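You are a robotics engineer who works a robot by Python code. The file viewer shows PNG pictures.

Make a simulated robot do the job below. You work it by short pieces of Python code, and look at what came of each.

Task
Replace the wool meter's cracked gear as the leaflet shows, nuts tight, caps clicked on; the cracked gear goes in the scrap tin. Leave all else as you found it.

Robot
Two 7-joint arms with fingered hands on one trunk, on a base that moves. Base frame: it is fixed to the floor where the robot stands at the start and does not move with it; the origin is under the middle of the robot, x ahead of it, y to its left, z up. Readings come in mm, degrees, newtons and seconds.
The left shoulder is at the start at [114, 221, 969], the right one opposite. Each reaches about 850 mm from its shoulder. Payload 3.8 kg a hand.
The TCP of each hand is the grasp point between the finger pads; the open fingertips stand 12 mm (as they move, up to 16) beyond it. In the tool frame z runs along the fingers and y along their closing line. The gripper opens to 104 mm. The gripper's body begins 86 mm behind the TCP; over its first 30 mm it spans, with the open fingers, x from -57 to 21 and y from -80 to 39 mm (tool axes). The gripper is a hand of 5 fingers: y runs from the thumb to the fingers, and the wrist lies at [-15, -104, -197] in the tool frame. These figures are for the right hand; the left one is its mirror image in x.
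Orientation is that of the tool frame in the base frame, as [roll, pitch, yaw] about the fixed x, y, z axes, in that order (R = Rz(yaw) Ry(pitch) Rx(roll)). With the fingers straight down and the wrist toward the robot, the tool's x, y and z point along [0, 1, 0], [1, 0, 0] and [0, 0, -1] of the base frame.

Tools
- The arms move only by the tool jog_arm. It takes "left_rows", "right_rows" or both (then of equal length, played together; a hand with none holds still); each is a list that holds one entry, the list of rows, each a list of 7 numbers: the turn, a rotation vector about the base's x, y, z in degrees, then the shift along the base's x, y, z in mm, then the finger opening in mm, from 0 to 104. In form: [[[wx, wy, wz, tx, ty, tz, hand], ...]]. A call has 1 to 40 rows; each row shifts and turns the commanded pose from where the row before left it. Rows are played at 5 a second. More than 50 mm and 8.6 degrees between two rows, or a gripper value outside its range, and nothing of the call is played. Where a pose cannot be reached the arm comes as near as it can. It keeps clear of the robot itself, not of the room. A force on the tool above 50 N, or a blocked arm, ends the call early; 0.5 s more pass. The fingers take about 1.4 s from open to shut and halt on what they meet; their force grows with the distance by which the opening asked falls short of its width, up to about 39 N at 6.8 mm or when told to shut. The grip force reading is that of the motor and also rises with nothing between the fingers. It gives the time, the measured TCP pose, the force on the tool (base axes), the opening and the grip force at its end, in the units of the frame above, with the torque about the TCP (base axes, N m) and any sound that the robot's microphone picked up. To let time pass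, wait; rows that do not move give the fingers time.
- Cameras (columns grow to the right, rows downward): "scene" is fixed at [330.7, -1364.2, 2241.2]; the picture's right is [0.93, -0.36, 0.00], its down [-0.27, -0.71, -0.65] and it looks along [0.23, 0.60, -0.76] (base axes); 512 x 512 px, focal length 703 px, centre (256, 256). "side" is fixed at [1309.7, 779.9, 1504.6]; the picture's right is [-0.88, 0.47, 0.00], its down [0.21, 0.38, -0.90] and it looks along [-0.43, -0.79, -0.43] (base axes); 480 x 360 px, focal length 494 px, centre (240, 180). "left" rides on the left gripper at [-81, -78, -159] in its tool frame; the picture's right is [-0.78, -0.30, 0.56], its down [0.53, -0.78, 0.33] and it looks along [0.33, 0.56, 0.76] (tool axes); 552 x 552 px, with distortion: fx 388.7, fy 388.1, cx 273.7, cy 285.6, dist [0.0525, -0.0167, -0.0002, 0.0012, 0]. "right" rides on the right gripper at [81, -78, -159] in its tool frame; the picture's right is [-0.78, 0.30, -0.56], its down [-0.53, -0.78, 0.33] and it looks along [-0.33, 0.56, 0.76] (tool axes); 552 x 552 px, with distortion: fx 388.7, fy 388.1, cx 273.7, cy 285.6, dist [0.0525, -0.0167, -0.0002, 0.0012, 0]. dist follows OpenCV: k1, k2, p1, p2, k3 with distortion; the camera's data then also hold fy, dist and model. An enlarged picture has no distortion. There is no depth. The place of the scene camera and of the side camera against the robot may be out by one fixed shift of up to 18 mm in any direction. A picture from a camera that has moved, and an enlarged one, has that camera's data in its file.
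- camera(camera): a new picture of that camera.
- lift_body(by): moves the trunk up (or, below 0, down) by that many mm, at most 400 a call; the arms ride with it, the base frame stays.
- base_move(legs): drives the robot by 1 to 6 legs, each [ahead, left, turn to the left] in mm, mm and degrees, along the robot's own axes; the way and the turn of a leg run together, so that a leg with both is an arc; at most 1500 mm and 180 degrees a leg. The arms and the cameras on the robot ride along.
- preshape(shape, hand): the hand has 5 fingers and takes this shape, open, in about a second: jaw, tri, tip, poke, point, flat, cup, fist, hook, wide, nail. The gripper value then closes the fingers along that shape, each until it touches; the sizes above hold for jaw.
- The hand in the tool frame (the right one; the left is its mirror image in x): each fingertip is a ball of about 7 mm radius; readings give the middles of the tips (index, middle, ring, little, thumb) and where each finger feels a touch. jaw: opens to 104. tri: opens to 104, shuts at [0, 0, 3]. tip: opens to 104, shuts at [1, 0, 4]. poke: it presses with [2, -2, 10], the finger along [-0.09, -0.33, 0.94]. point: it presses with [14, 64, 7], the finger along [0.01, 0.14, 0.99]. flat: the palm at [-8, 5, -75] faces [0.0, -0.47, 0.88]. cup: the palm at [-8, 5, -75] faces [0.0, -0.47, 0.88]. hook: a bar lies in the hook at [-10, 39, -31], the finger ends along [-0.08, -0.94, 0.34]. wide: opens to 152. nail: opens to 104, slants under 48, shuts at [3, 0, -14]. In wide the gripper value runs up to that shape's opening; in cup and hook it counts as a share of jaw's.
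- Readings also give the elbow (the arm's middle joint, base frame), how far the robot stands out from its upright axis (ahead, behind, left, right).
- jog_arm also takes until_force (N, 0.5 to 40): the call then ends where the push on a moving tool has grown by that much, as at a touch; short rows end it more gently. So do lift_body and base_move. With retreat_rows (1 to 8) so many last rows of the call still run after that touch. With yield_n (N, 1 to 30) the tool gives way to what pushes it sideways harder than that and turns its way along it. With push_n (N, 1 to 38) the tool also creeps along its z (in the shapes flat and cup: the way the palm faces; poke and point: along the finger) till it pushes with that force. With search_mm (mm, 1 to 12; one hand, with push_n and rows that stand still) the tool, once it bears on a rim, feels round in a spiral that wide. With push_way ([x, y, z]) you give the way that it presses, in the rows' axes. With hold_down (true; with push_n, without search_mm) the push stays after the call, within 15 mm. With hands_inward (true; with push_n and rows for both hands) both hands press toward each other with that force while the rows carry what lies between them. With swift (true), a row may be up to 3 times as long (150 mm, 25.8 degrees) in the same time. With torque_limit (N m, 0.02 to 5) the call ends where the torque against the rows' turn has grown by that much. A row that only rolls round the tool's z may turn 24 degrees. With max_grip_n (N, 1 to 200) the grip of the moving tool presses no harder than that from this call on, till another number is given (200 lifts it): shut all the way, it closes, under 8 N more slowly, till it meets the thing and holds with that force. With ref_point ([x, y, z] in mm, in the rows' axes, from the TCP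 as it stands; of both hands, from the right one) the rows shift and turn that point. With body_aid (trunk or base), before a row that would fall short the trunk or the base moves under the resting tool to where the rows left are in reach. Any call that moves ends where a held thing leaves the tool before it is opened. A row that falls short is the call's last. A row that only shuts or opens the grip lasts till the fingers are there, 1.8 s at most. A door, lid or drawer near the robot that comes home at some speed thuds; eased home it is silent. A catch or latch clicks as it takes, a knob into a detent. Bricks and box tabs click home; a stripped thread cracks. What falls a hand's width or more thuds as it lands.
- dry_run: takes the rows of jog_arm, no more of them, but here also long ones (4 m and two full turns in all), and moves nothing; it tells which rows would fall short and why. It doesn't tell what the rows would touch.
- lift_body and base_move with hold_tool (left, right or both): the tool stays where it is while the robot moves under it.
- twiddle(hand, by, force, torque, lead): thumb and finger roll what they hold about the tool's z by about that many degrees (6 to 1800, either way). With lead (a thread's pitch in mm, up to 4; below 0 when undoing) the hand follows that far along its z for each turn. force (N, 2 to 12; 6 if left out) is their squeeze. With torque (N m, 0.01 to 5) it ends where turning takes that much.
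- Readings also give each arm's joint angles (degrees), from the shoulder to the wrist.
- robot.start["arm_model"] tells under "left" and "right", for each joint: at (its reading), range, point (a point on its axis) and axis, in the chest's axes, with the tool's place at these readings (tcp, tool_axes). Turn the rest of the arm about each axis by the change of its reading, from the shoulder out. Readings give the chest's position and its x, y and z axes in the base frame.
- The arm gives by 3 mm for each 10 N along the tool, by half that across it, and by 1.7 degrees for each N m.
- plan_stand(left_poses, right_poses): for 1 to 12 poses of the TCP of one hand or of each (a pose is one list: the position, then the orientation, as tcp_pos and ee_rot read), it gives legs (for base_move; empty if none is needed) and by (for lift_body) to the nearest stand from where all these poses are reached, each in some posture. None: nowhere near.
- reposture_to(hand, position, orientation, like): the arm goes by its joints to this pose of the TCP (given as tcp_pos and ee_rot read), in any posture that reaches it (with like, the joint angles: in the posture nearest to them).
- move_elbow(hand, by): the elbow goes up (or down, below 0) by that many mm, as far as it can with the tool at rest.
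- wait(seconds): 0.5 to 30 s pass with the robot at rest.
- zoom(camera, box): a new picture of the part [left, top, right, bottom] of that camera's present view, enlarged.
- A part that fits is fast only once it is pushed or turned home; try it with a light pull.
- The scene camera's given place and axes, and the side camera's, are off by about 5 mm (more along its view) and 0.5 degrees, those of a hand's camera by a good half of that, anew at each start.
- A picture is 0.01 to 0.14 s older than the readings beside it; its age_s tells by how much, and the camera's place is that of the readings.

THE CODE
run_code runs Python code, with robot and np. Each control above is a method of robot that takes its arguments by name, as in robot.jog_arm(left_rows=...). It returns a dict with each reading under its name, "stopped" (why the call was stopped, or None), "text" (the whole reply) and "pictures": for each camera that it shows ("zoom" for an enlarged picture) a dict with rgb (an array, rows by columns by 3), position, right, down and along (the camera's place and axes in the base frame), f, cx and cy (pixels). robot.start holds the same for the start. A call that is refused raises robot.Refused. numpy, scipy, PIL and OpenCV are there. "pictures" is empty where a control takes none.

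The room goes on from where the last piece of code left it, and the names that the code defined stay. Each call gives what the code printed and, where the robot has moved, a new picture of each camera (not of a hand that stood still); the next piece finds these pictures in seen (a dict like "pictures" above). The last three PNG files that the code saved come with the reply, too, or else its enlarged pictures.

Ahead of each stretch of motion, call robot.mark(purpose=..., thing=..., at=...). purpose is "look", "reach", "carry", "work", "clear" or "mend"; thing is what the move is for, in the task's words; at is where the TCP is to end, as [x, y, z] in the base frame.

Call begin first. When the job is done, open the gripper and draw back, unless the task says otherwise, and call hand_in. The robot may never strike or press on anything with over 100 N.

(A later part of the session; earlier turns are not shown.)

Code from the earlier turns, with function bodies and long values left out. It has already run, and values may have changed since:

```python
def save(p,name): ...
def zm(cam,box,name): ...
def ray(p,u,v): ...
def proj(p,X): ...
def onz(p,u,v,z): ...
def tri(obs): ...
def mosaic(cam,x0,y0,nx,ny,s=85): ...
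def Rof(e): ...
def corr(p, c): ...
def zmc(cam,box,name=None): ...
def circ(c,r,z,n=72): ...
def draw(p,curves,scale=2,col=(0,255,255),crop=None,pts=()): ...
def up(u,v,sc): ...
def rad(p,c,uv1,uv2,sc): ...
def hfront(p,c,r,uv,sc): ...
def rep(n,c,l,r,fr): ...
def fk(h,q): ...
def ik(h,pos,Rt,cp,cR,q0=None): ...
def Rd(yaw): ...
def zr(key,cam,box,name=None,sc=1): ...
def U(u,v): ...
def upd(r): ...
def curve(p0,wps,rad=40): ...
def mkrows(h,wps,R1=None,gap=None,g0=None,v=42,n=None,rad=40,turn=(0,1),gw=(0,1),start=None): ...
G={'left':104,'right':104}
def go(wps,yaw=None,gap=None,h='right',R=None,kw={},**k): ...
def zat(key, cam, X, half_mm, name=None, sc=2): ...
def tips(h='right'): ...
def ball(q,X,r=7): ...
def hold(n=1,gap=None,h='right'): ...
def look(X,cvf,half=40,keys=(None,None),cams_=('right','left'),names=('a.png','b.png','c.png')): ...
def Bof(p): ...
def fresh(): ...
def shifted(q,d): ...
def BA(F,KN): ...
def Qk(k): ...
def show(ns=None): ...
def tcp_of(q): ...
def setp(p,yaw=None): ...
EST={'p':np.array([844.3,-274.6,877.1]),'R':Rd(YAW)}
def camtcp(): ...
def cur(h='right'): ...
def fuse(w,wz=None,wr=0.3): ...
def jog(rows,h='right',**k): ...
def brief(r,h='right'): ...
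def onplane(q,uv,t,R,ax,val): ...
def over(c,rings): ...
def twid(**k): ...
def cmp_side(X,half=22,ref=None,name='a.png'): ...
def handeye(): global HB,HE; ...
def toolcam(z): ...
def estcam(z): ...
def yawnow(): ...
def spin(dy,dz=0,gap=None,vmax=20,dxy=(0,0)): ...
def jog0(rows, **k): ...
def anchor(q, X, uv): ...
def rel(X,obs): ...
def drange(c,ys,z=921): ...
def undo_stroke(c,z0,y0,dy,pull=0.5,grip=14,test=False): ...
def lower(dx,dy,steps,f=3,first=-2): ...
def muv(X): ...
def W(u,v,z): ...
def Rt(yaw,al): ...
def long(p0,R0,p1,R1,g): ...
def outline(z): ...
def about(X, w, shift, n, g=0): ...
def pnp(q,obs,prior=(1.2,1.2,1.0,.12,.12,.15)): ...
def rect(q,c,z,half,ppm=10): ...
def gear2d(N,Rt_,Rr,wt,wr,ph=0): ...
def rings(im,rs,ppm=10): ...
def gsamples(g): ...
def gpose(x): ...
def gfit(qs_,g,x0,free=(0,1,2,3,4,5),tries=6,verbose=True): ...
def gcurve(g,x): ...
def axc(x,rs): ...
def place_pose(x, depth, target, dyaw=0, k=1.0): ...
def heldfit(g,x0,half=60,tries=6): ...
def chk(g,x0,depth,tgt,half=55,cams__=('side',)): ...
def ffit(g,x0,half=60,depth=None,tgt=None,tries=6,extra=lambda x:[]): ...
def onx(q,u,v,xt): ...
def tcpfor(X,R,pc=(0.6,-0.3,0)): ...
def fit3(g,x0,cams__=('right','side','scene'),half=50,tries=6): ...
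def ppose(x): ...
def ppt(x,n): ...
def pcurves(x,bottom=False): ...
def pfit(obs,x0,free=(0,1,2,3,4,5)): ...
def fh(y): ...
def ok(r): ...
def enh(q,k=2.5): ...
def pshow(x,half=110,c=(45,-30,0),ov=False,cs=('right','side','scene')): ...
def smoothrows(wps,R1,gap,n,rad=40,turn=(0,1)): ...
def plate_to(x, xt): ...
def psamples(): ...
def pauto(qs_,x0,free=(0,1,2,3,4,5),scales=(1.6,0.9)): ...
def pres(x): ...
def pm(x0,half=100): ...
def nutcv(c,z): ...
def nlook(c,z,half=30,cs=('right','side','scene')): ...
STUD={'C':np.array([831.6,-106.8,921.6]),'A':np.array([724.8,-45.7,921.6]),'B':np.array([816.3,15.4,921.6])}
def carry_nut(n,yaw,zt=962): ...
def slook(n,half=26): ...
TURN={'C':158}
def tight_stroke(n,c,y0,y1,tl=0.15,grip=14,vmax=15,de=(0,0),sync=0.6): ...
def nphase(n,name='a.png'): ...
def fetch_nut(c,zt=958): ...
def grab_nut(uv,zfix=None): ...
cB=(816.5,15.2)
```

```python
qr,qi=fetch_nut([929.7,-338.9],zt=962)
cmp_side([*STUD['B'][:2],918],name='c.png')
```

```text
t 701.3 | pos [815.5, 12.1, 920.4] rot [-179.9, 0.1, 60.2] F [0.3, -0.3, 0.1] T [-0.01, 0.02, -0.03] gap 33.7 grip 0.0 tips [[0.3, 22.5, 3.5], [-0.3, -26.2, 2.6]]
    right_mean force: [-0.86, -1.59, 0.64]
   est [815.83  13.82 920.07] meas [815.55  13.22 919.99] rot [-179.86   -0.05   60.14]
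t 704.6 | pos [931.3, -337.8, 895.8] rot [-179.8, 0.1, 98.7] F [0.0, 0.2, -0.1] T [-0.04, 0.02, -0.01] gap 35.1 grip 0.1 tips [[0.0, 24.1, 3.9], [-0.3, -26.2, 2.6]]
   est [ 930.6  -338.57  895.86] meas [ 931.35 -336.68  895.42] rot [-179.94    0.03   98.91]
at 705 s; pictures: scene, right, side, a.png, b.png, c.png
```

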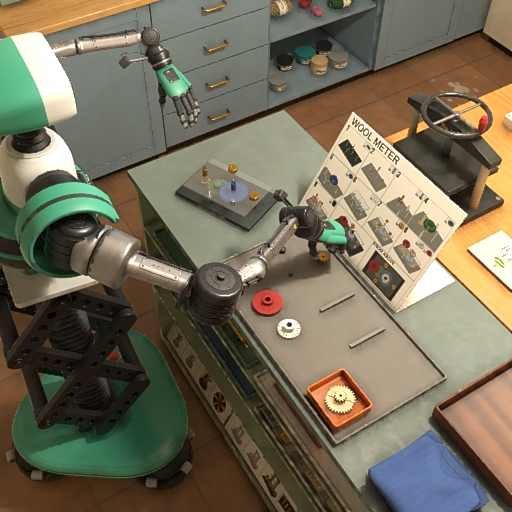

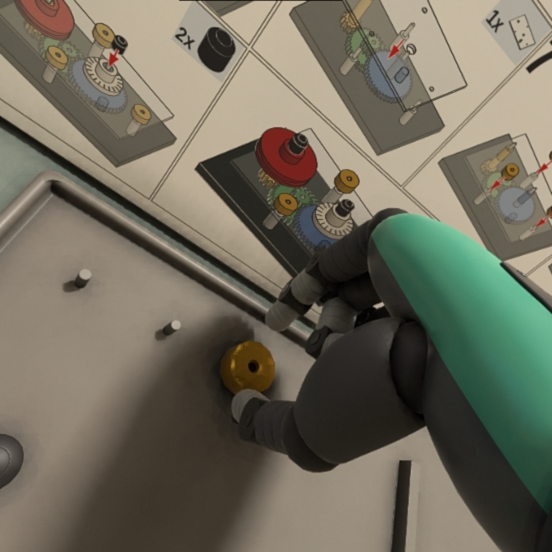

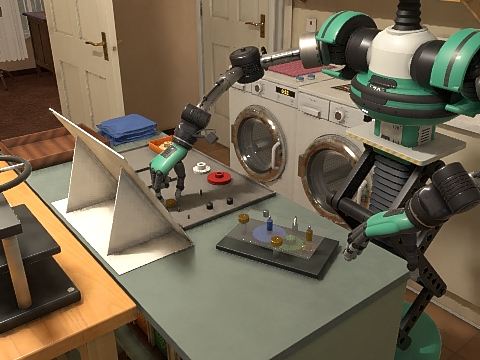

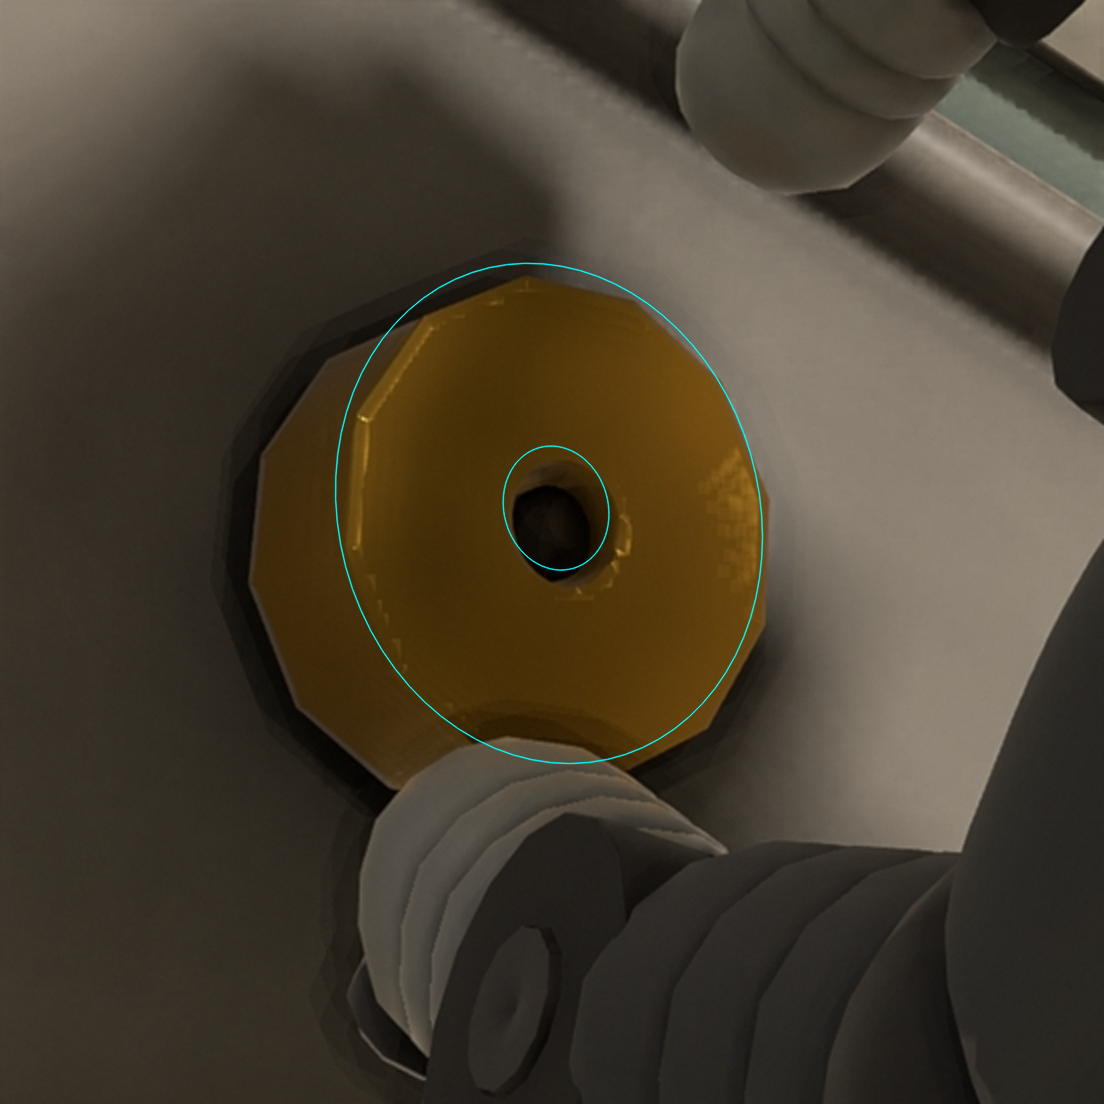

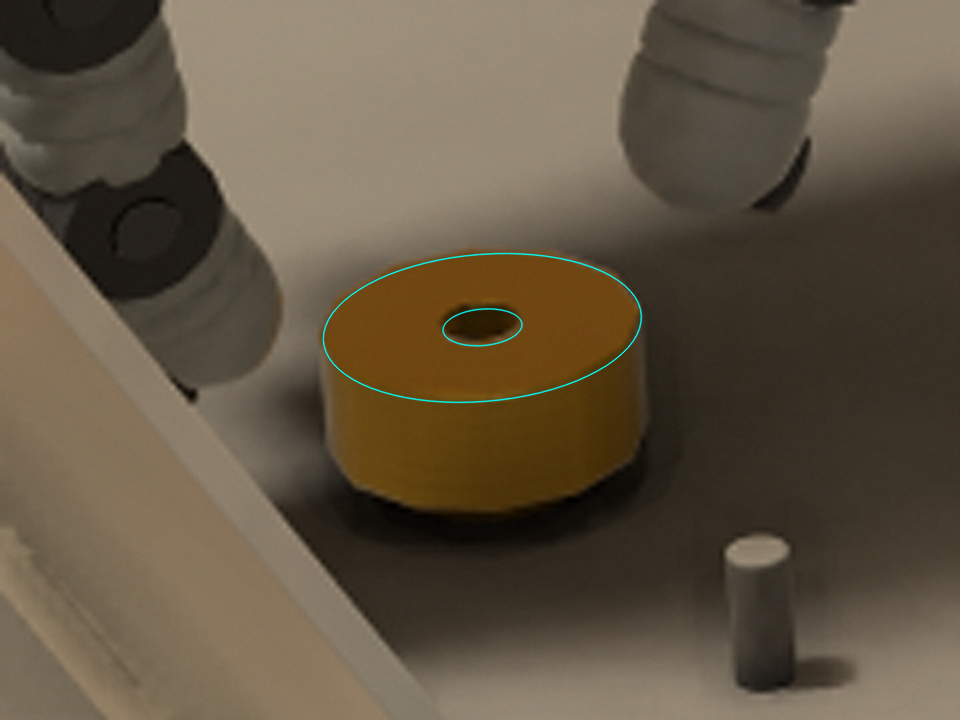

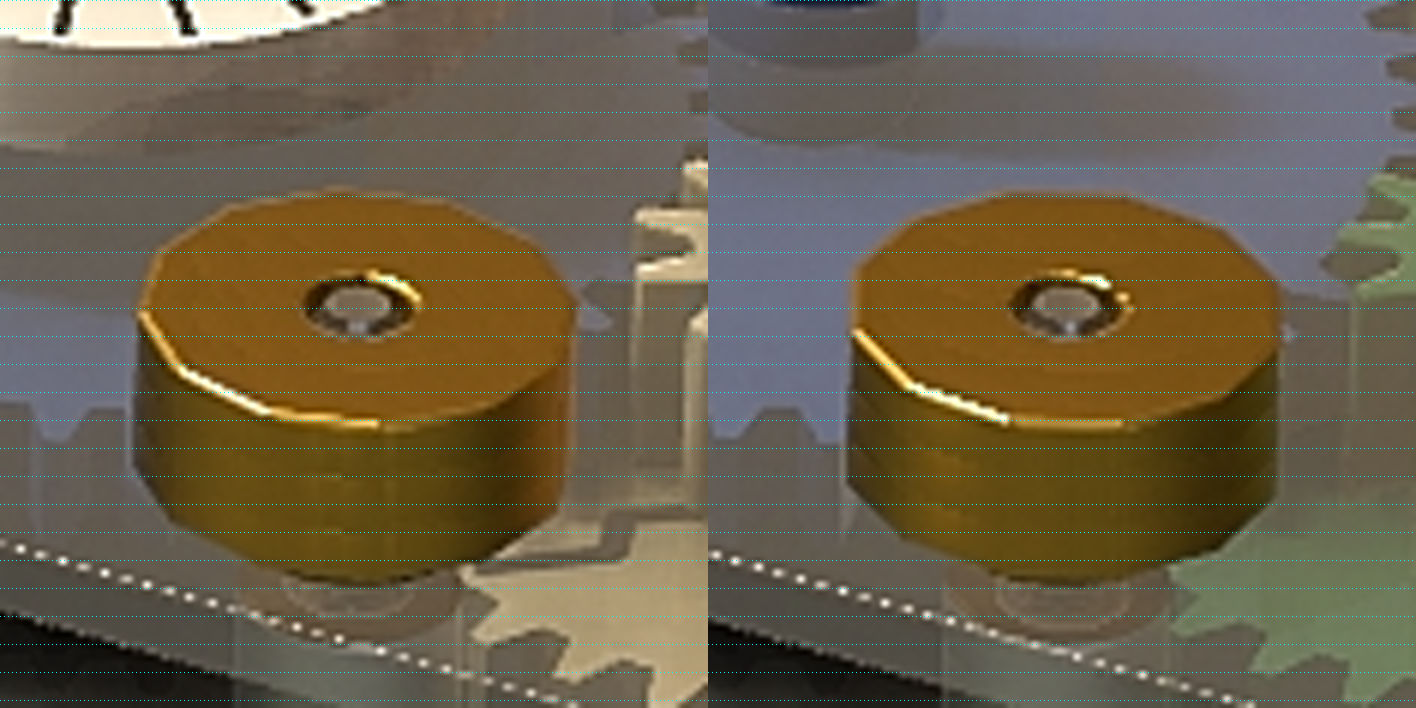

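```python
fuse(0,0,1)
qr,qi=grab_nut((566,525),895.6)
```

```text
est [ 930.6  -338.57  895.86] meas [ 931.35 -336.68  895.42] rot [-179.8    0.1   98.7]
[ 929.25 -339.93  880.7 ] [-1.12 -1.49 14.91]
t 705.8 | pos [929.5, -338.6, 879.9] rot [179.9, -0.4, 98.8] F [-0.2, 0.0, -0.6] T [0.02, -0.02, 0.0] gap 35.1 grip 0.1 tips [[0.0, 24.1, 3.9], [-0.3, -26.2, 2.6]]
   est [ 929.83 -340.02  879.68] meas [ 929.62 -339.38  880.23] rot [179.97  -0.12  98.94]
t 707.3 | pos [929.7, -338.6, 879.7] rot [179.9, -0.4, 98.8] F [0.2, 0.0, 0.3] T [0.01, -0.01, -0.01] gap 20.3 grip 14.0 tips [[0.0, 14.9, 4.2], [-0.9, -18.5, 3.3]]
    right_mean force: [0.16, -0.41, -0.01]
    right_touch: [[0.7, 10.6, 3.9], -, -, -, [0.2, -13.5, 2.7]]
   est [ 929.83 -339.86  879.77] meas [ 929.83 -339.39  880.04] rot [179.95  -0.2   98.9 ]
at 707 s; pictures: scene, right, side, a.png, b.png
```

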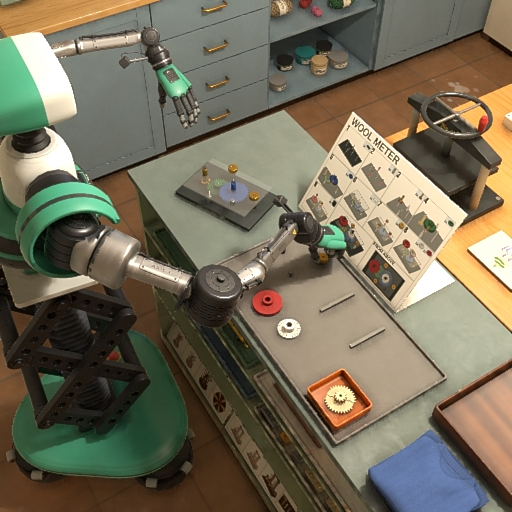

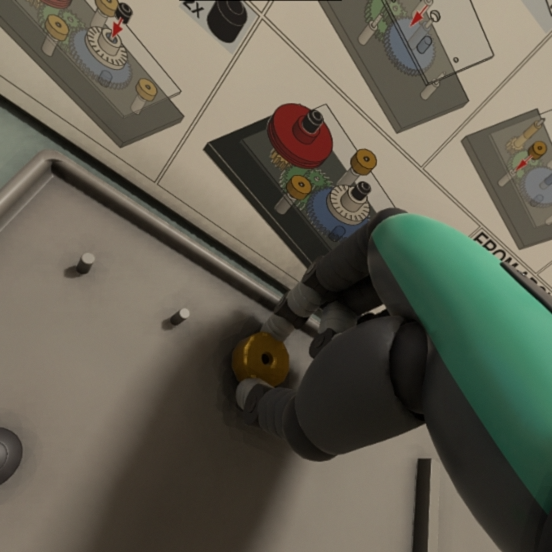

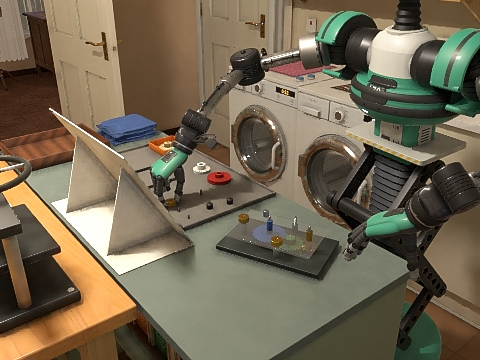

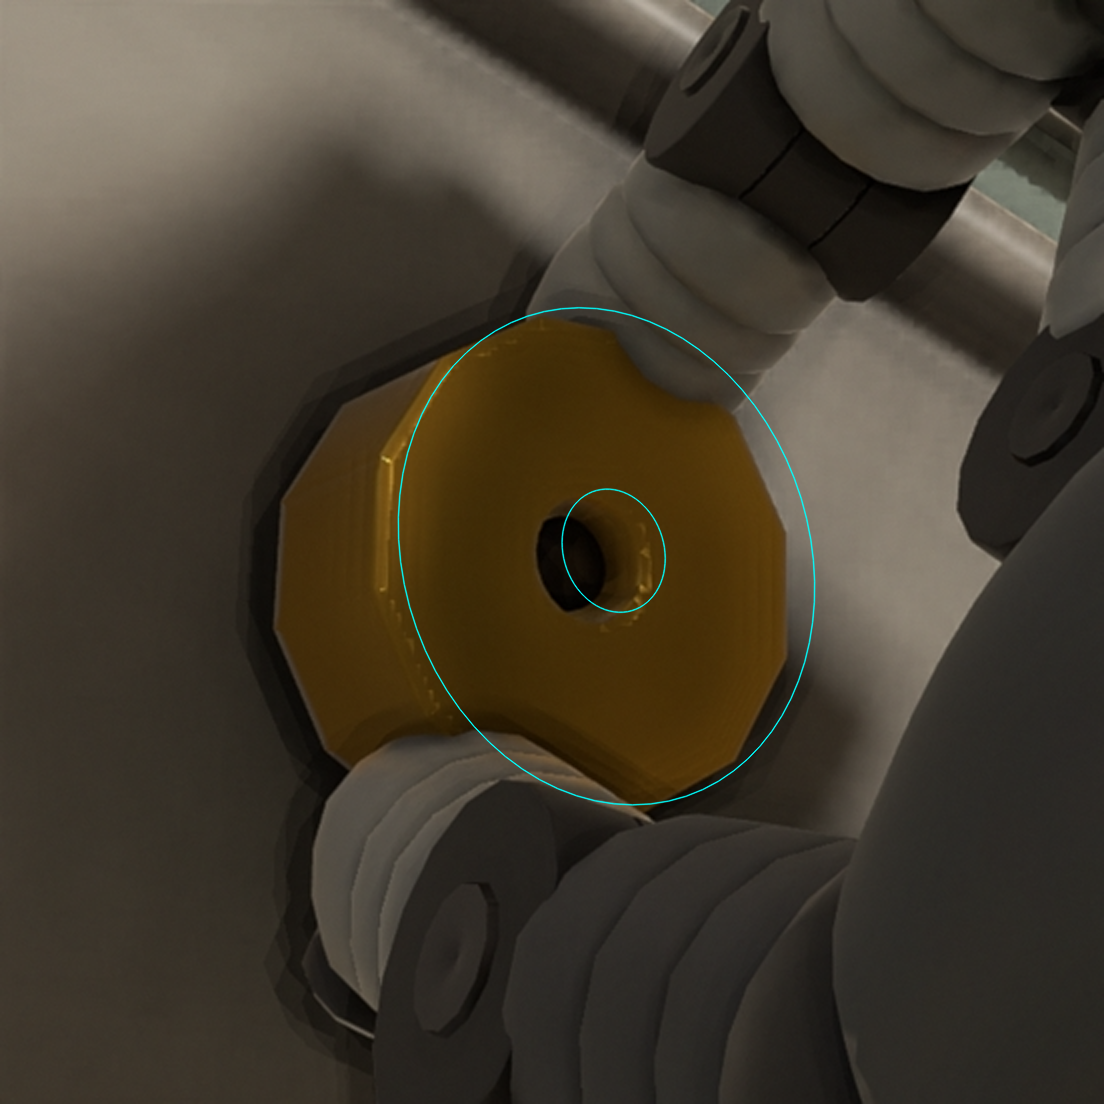

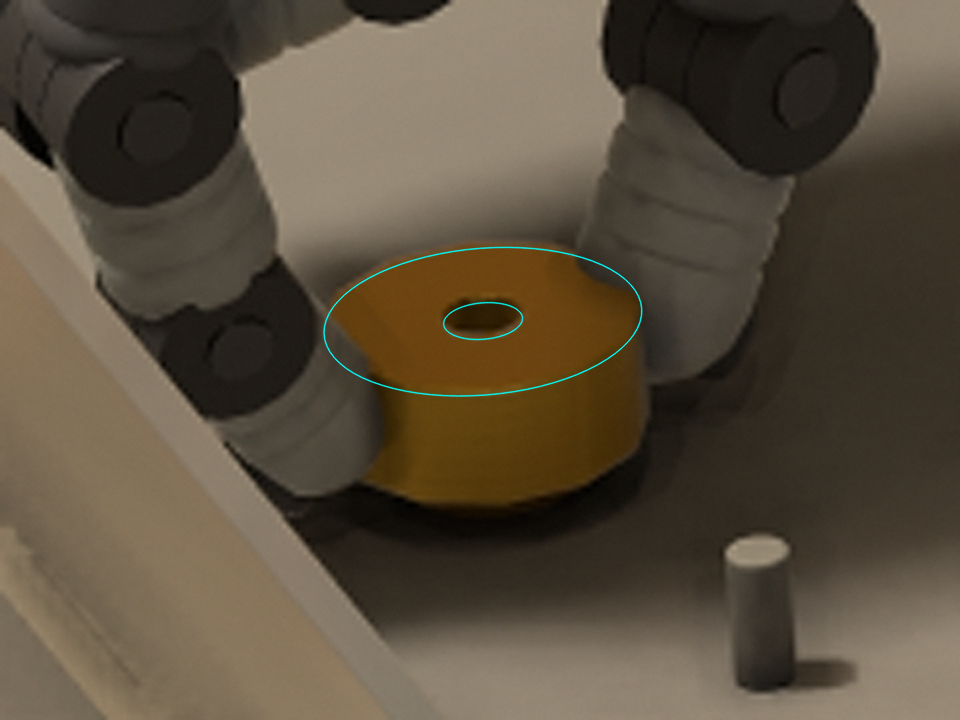

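```python
X=onz(qr,*U(592,562),880.5);t,R=cur();NT=R.T@(X-t);print(NT)
r=carry_nut('A',206,zt=968)
qr,qi,ql=slook('A')
```

```text
[ 0.75 -1.61 -0.73]
t 708.8 | pos [929.7, -340.2, 896.4] rot [179.8, -0.4, 99.2] F [0.0, 0.0, 0.3] T [0.0, -0.01, 0.0] gap 20.3 grip 13.6 tips [[0.0, 14.9, 4.2], [-0.9, -18.5, 3.3]]
    right_touch: [[-0.5, 10.9, 3.8], -, -, -, [0.6, -14.3, 2.5]]
   est [ 929.83 -339.78  895.94] meas [ 929.82 -339.51  896.45] rot [179.9   -0.26  98.99]
t 713.4 | pos [725.6, -43.7, 939.1] rot [179.9, 0.0, -153.9] F [-0.3, -0.4, -0.4] T [-0.01, -0.02, -0.01] gap 20.3 grip 14.1 tips [[0.0, 14.9, 4.2], [-0.9, -18.5, 3.3]]
    right_touch: [[-0.6, 10.9, 3.6], -, -, -, [0.0, -14.3, 3.7]]
   est [724.78 -44.01 939.42] meas [724.82 -44.28 939.19] rot [ 179.97   -0.   -153.97]
at 713 s; pictures: scene, right, side, a.png, b.png, c.png
```

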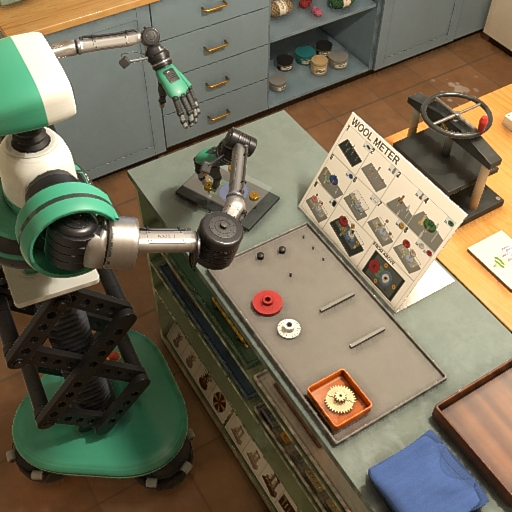

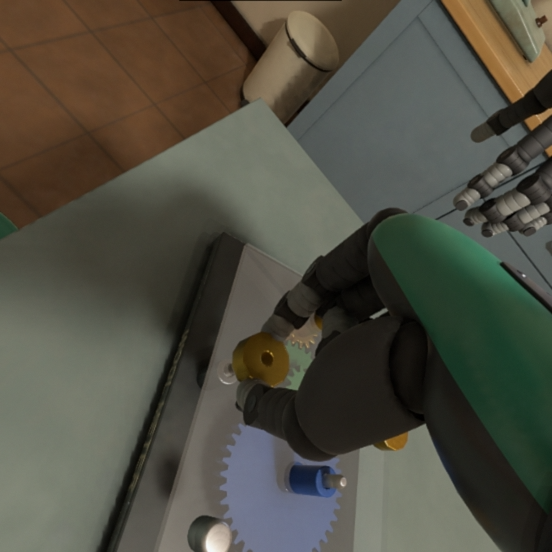

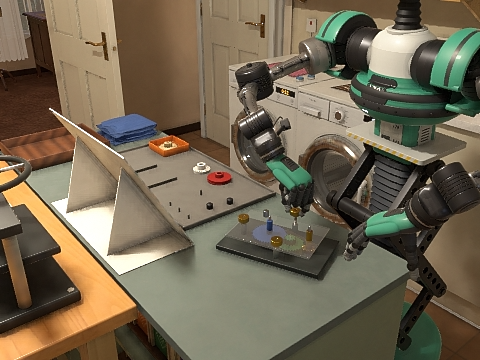

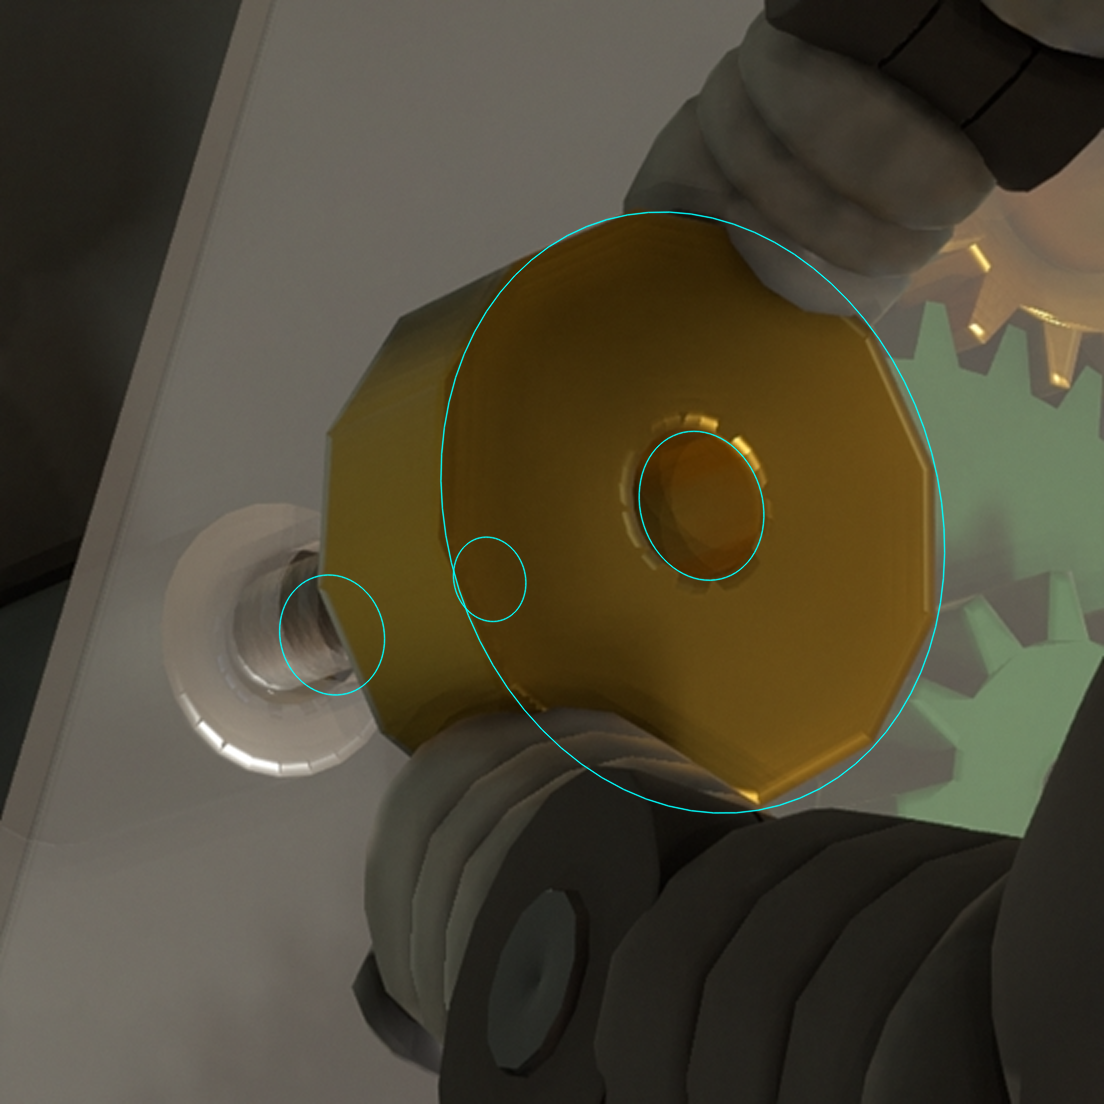

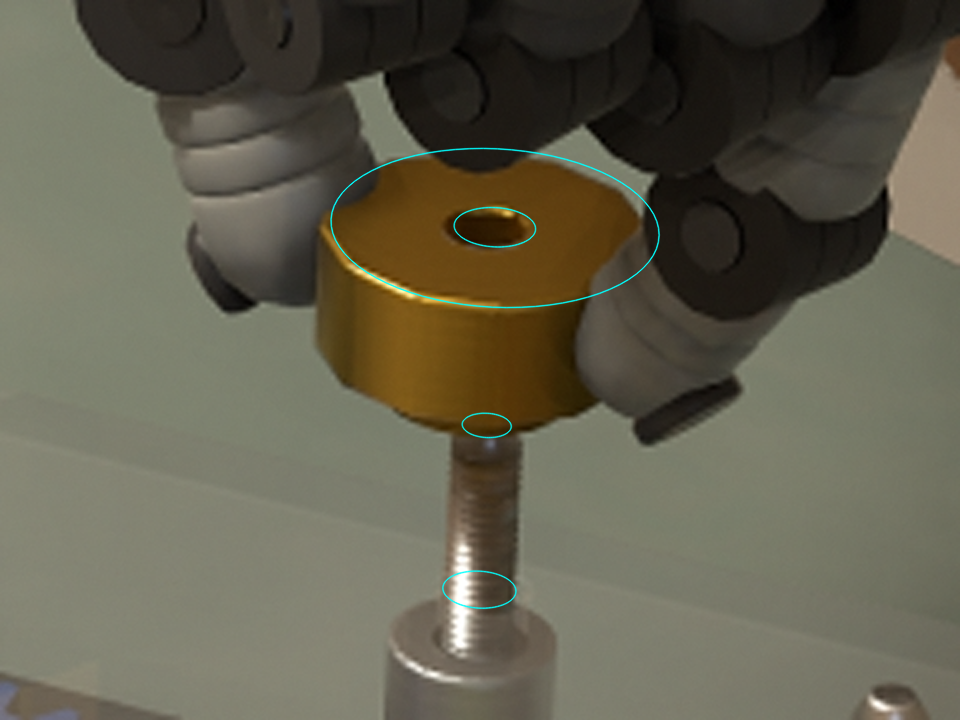

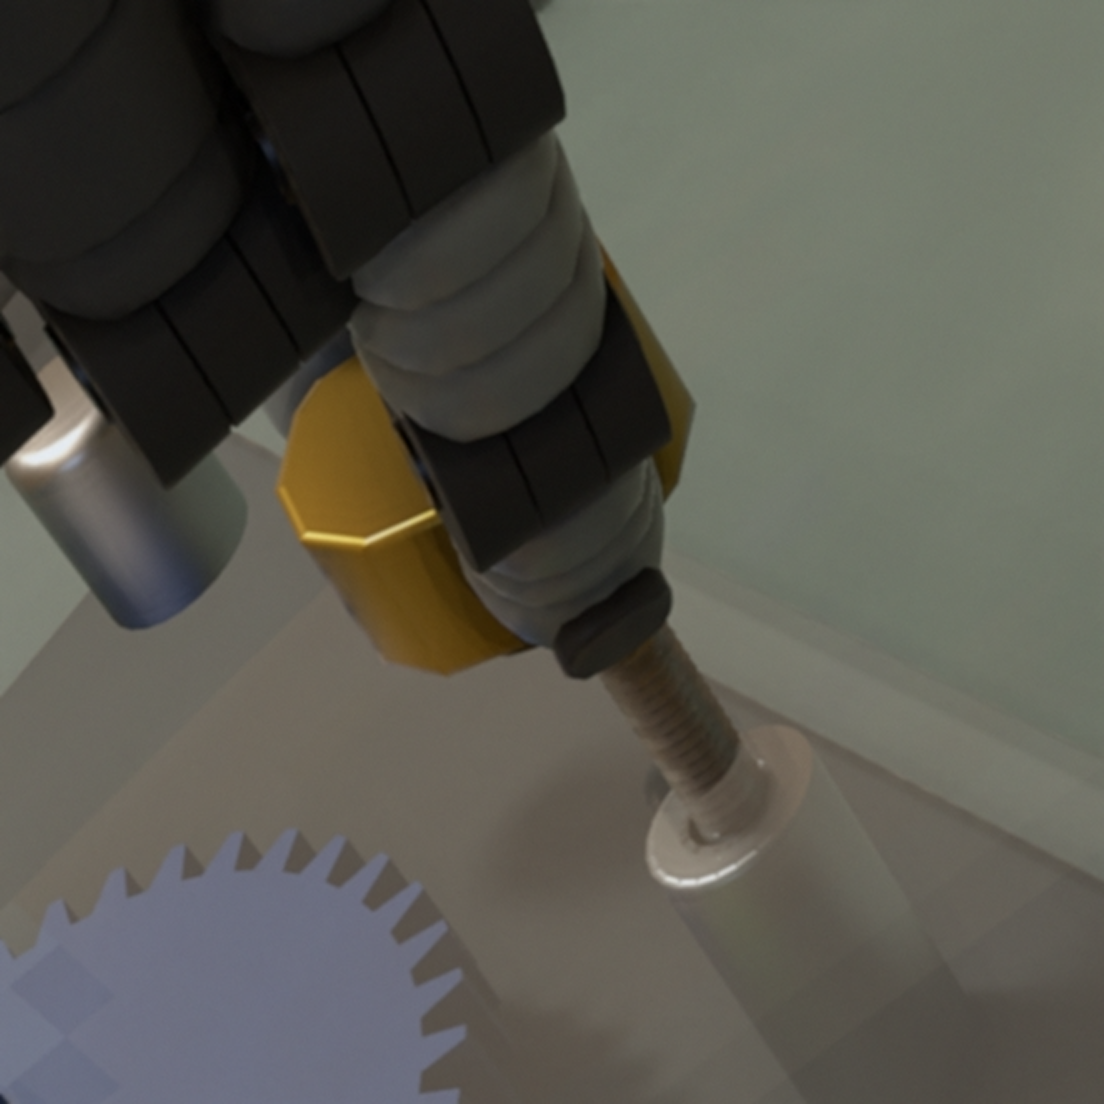

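```python
import inspect
print(cur(),G,TURN,STUD)
```

```text
(array([724.78, -44.01, 939.42]), array([[-0.9 , -0.44, -0.  ],
       [-0.44,  0.9 ,  0.  ],
       [ 0.  ,  0.  , -1.  ]])) {'left': 104, 'right': 0.0} {'C': np.float64(1517.8), 'B': np.float64(1738.0)} {'C': array([ 831.6, -106.8,  921.6]), 'A': array([724.8, -45.7, 921.6]), 'B': array([816.3,  15.4, 921.6])}
at 713 s; pictures: none, as the robot has not moved
```

```python
robot.mark(purpose="carry",thing="third brass nut onto its stud",at=[724.2,-43.4,924.7])
r=jog([[0,0,0,-0.6,0.65,-1,0]]+[[0,0,0,0,0,-dz,0] for dz in(1.2,1.5,2,3,3,2,1.5,1.2,1,1,1)],until_force=3)
slook('A')
```

```text
t 716.2 | pos [725.0, -44.6, 925.2] rot [179.9, 0.0, -153.9] F [-0.9, -1.1, 0.9] T [-0.01, 0.03, 0.0] gap 19.5 grip 13.4 tips [[0.0, 14.9, 4.2], [-0.9, -18.5, 3.3]]
    right_touch: [[-0.3, 10.4, 3.8], -, -, -, [0.2, -14.0, 3.3]]
    stopped in row 11 (right hand): the force on the tool changed by as much as was asked; the commanded pose now lies on the row's line, as far along as the tool got
   est [724.7  -45.05 925.08] meas [724.7  -45.05 925.08] rot [ 179.95   -0.   -153.95]
at 716 s; pictures: scene, right, side, a.png, b.png, c.png
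```

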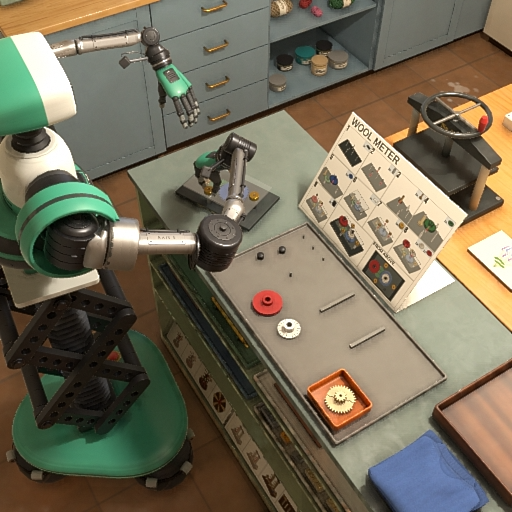

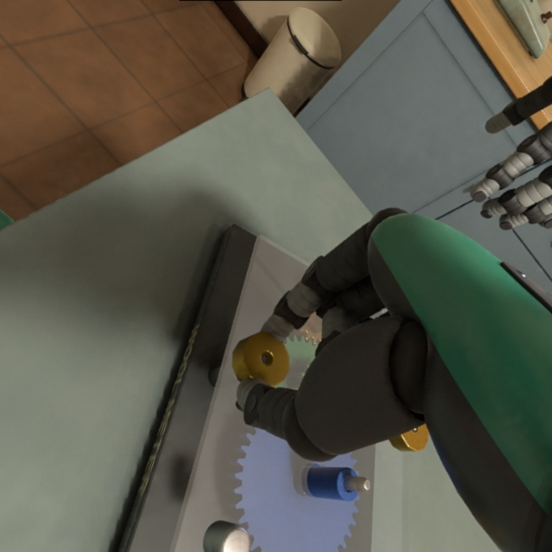

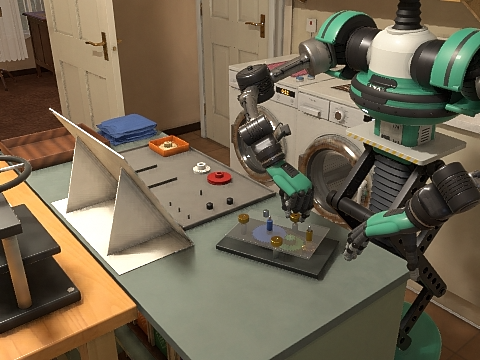

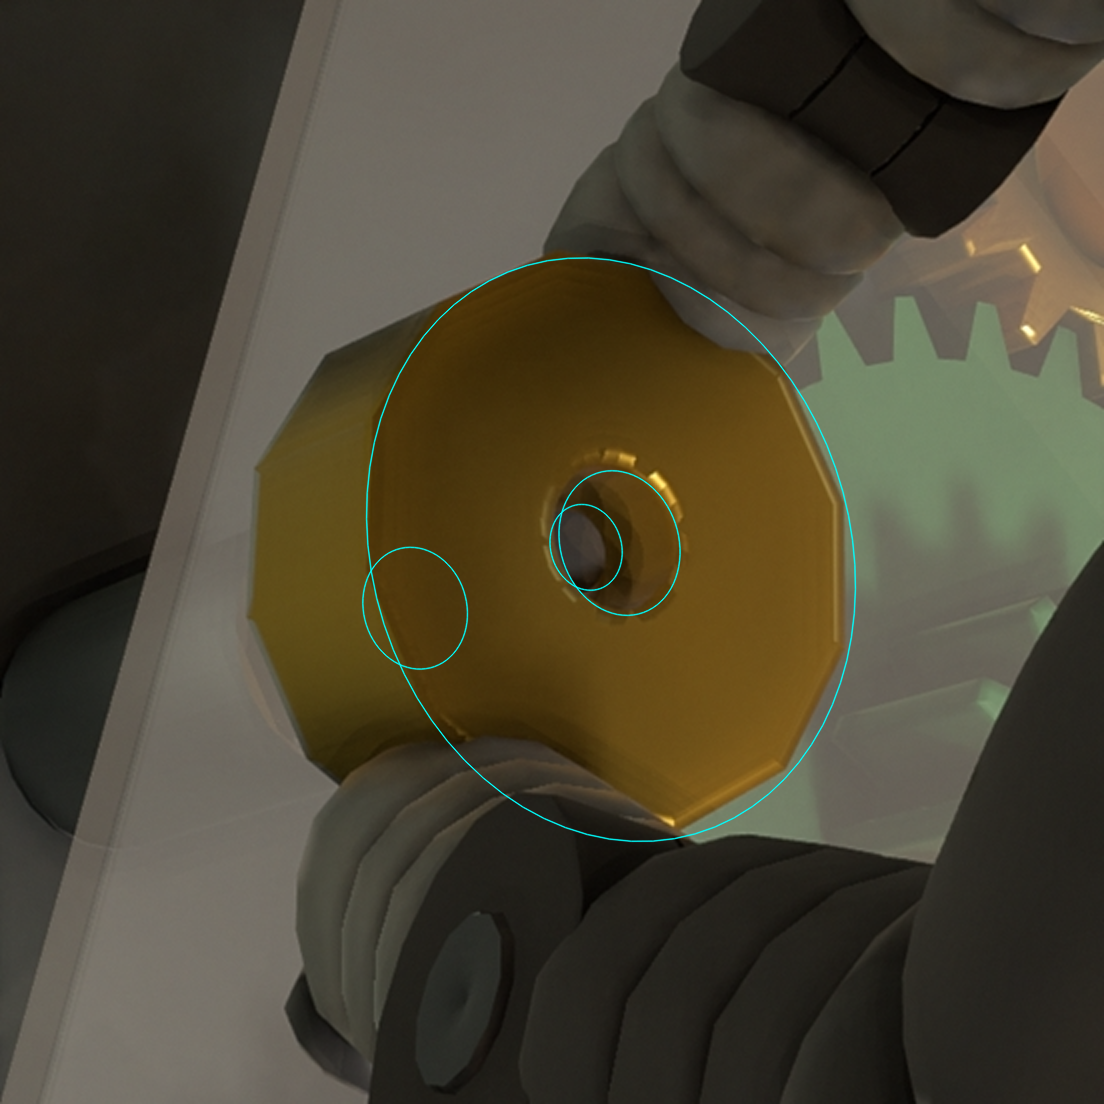

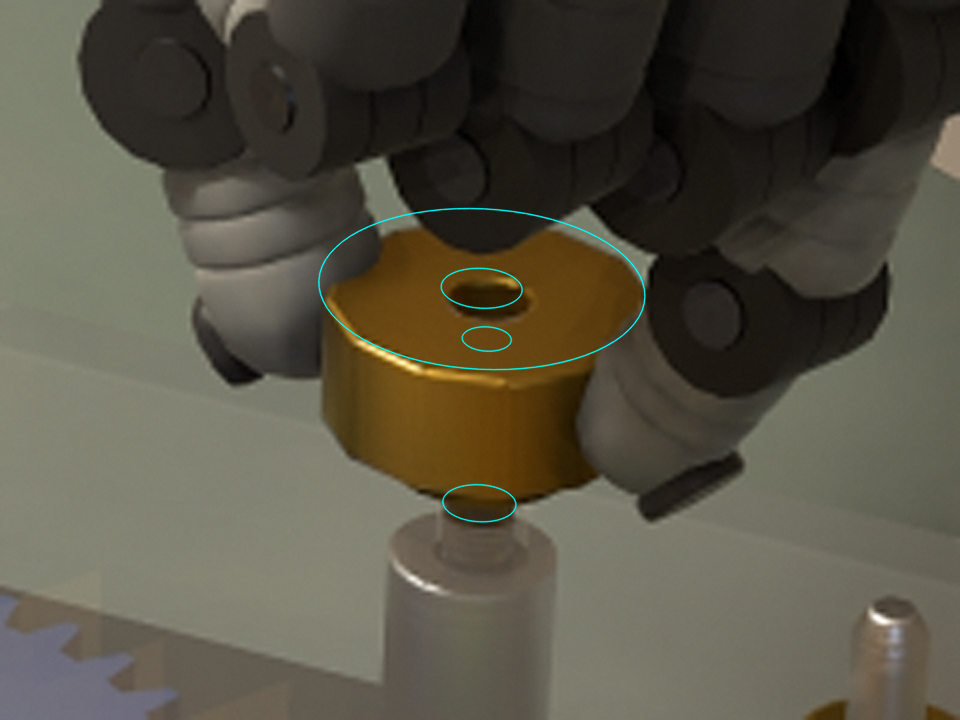

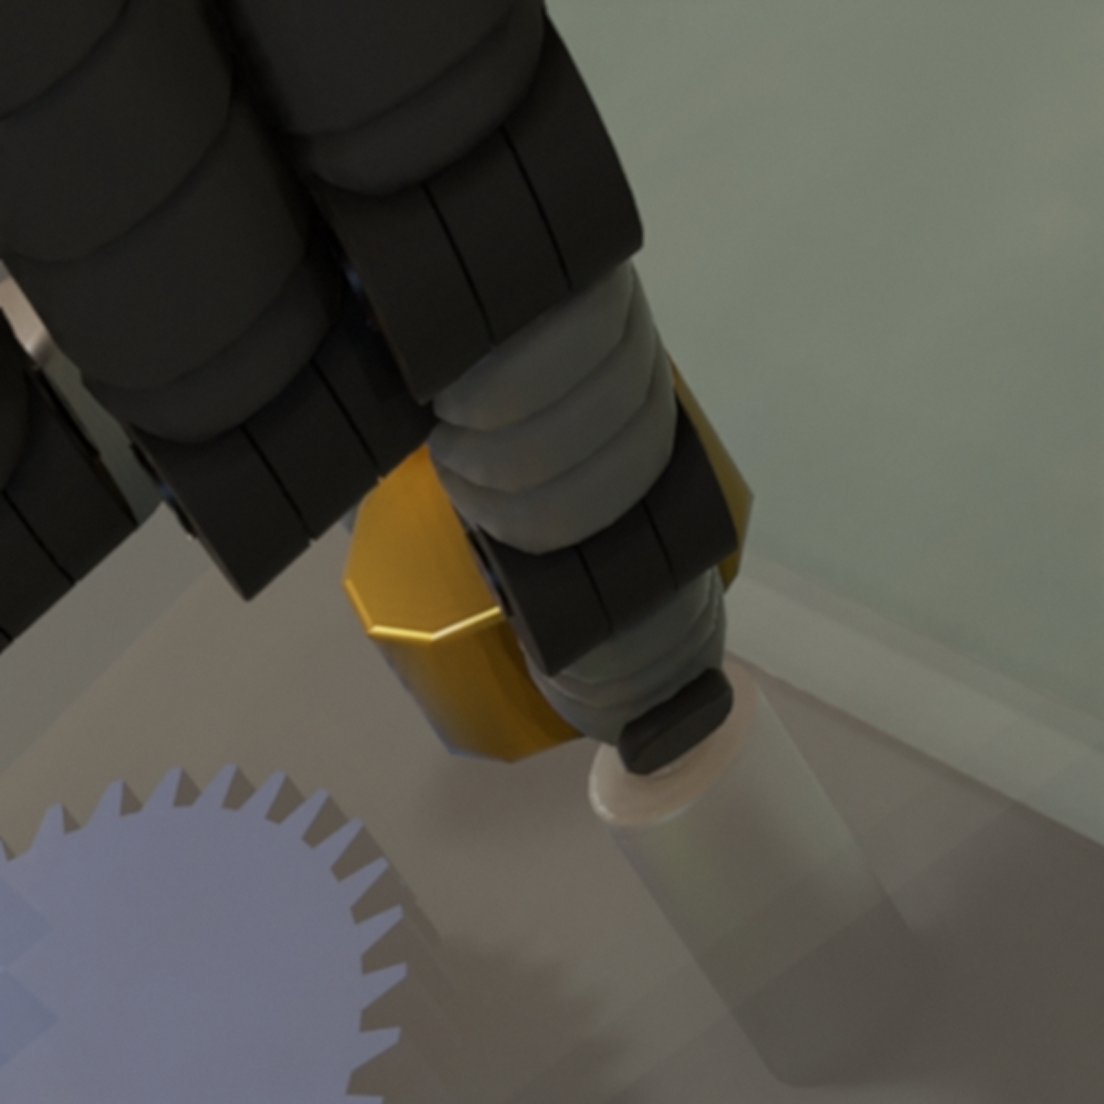

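```python
EST['p'][:2]=[724.5,-44.3]
cA=np.array([724.6,-45.9])
robot.mark(purpose="work",thing="third brass nut, screw it down",at=[724.6,-45.9,920.5])
p,R=cur();ya=yawnow()
r=jog0(spin(30-yawnow(),-0.7,0,15,dxy=(cA[0]-p[0],cA[1]-p[1])),torque_limit=0.15)
TURN['A']=ya-yawnow();print(TURN)
if ok(r):
    r,g=tight_stroke('A',cA,208,30,sync=0.35,tl=0.17)
    cmp_side([*STUD['A'][:2],918])
```

```text
t 719.4 | pos [724.8, -45.3, 924.9] rot [179.6, -0.3, 30.0] F [-3.4, -3.0, 1.9] T [-0.07, 0.0, 0.0] gap 18.6 grip 14.2 tips [[-0.1, 15.8, 4.4], [-1.0, -18.1, 1.9]]
    right_touch: [[0.2, 12.1, 3.6], -, -, -, [-1.0, -12.8, 2.5]]
{'C': np.float64(1517.8), 'B': np.float64(1738.0), 'A': np.float64(176.05100000012692)}
t 721.3 | pos [725.2, -45.3, 924.6] rot [179.6, -0.3, 30.0] F [-0.7, 1.0, 0.2] T [-0.02, 0.01, 0.0] gap 32.7 grip 0.0 tips [[-0.4, 23.6, 3.9], [0.4, -24.7, 3.4]]
    right_mean force: [-0.98, -0.49, 0.34]
   est [725.05 -45.68 924.3 ] meas [725.88 -45.27 924.17] rot [179.83  -0.11  30.  ]
t 725.4 | pos [724.9, -43.9, 923.2] rot [-179.9, 0.0, -151.9] F [0.1, -0.6, -0.2] T [0.01, 0.02, -0.06] gap 21.5 grip 14.0 tips [[0.6, 15.8, 4.5], [-0.6, -18.9, 3.1]]
    right_touch: [[0.9, 10.8, 4.1], -, -, -, [-0.1, -14.1, 3.4]]
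t 728.7 | pos [725.1, -45.9, 923.0] rot [179.5, -0.4, 30.3] F [-2.1, -2.3, 0.3] T [-0.01, 0.0, 0.02] gap 20.0 grip 13.9 tips [[0.6, 15.8, 4.5], [1.0, -18.2, 3.5]]
    right_touch: [[1.4, 11.6, 3.6], -, -, -, [1.7, -12.7, 2.8]]
   turned 354
at 729 s; pictures: scene, right, side, a.png
```

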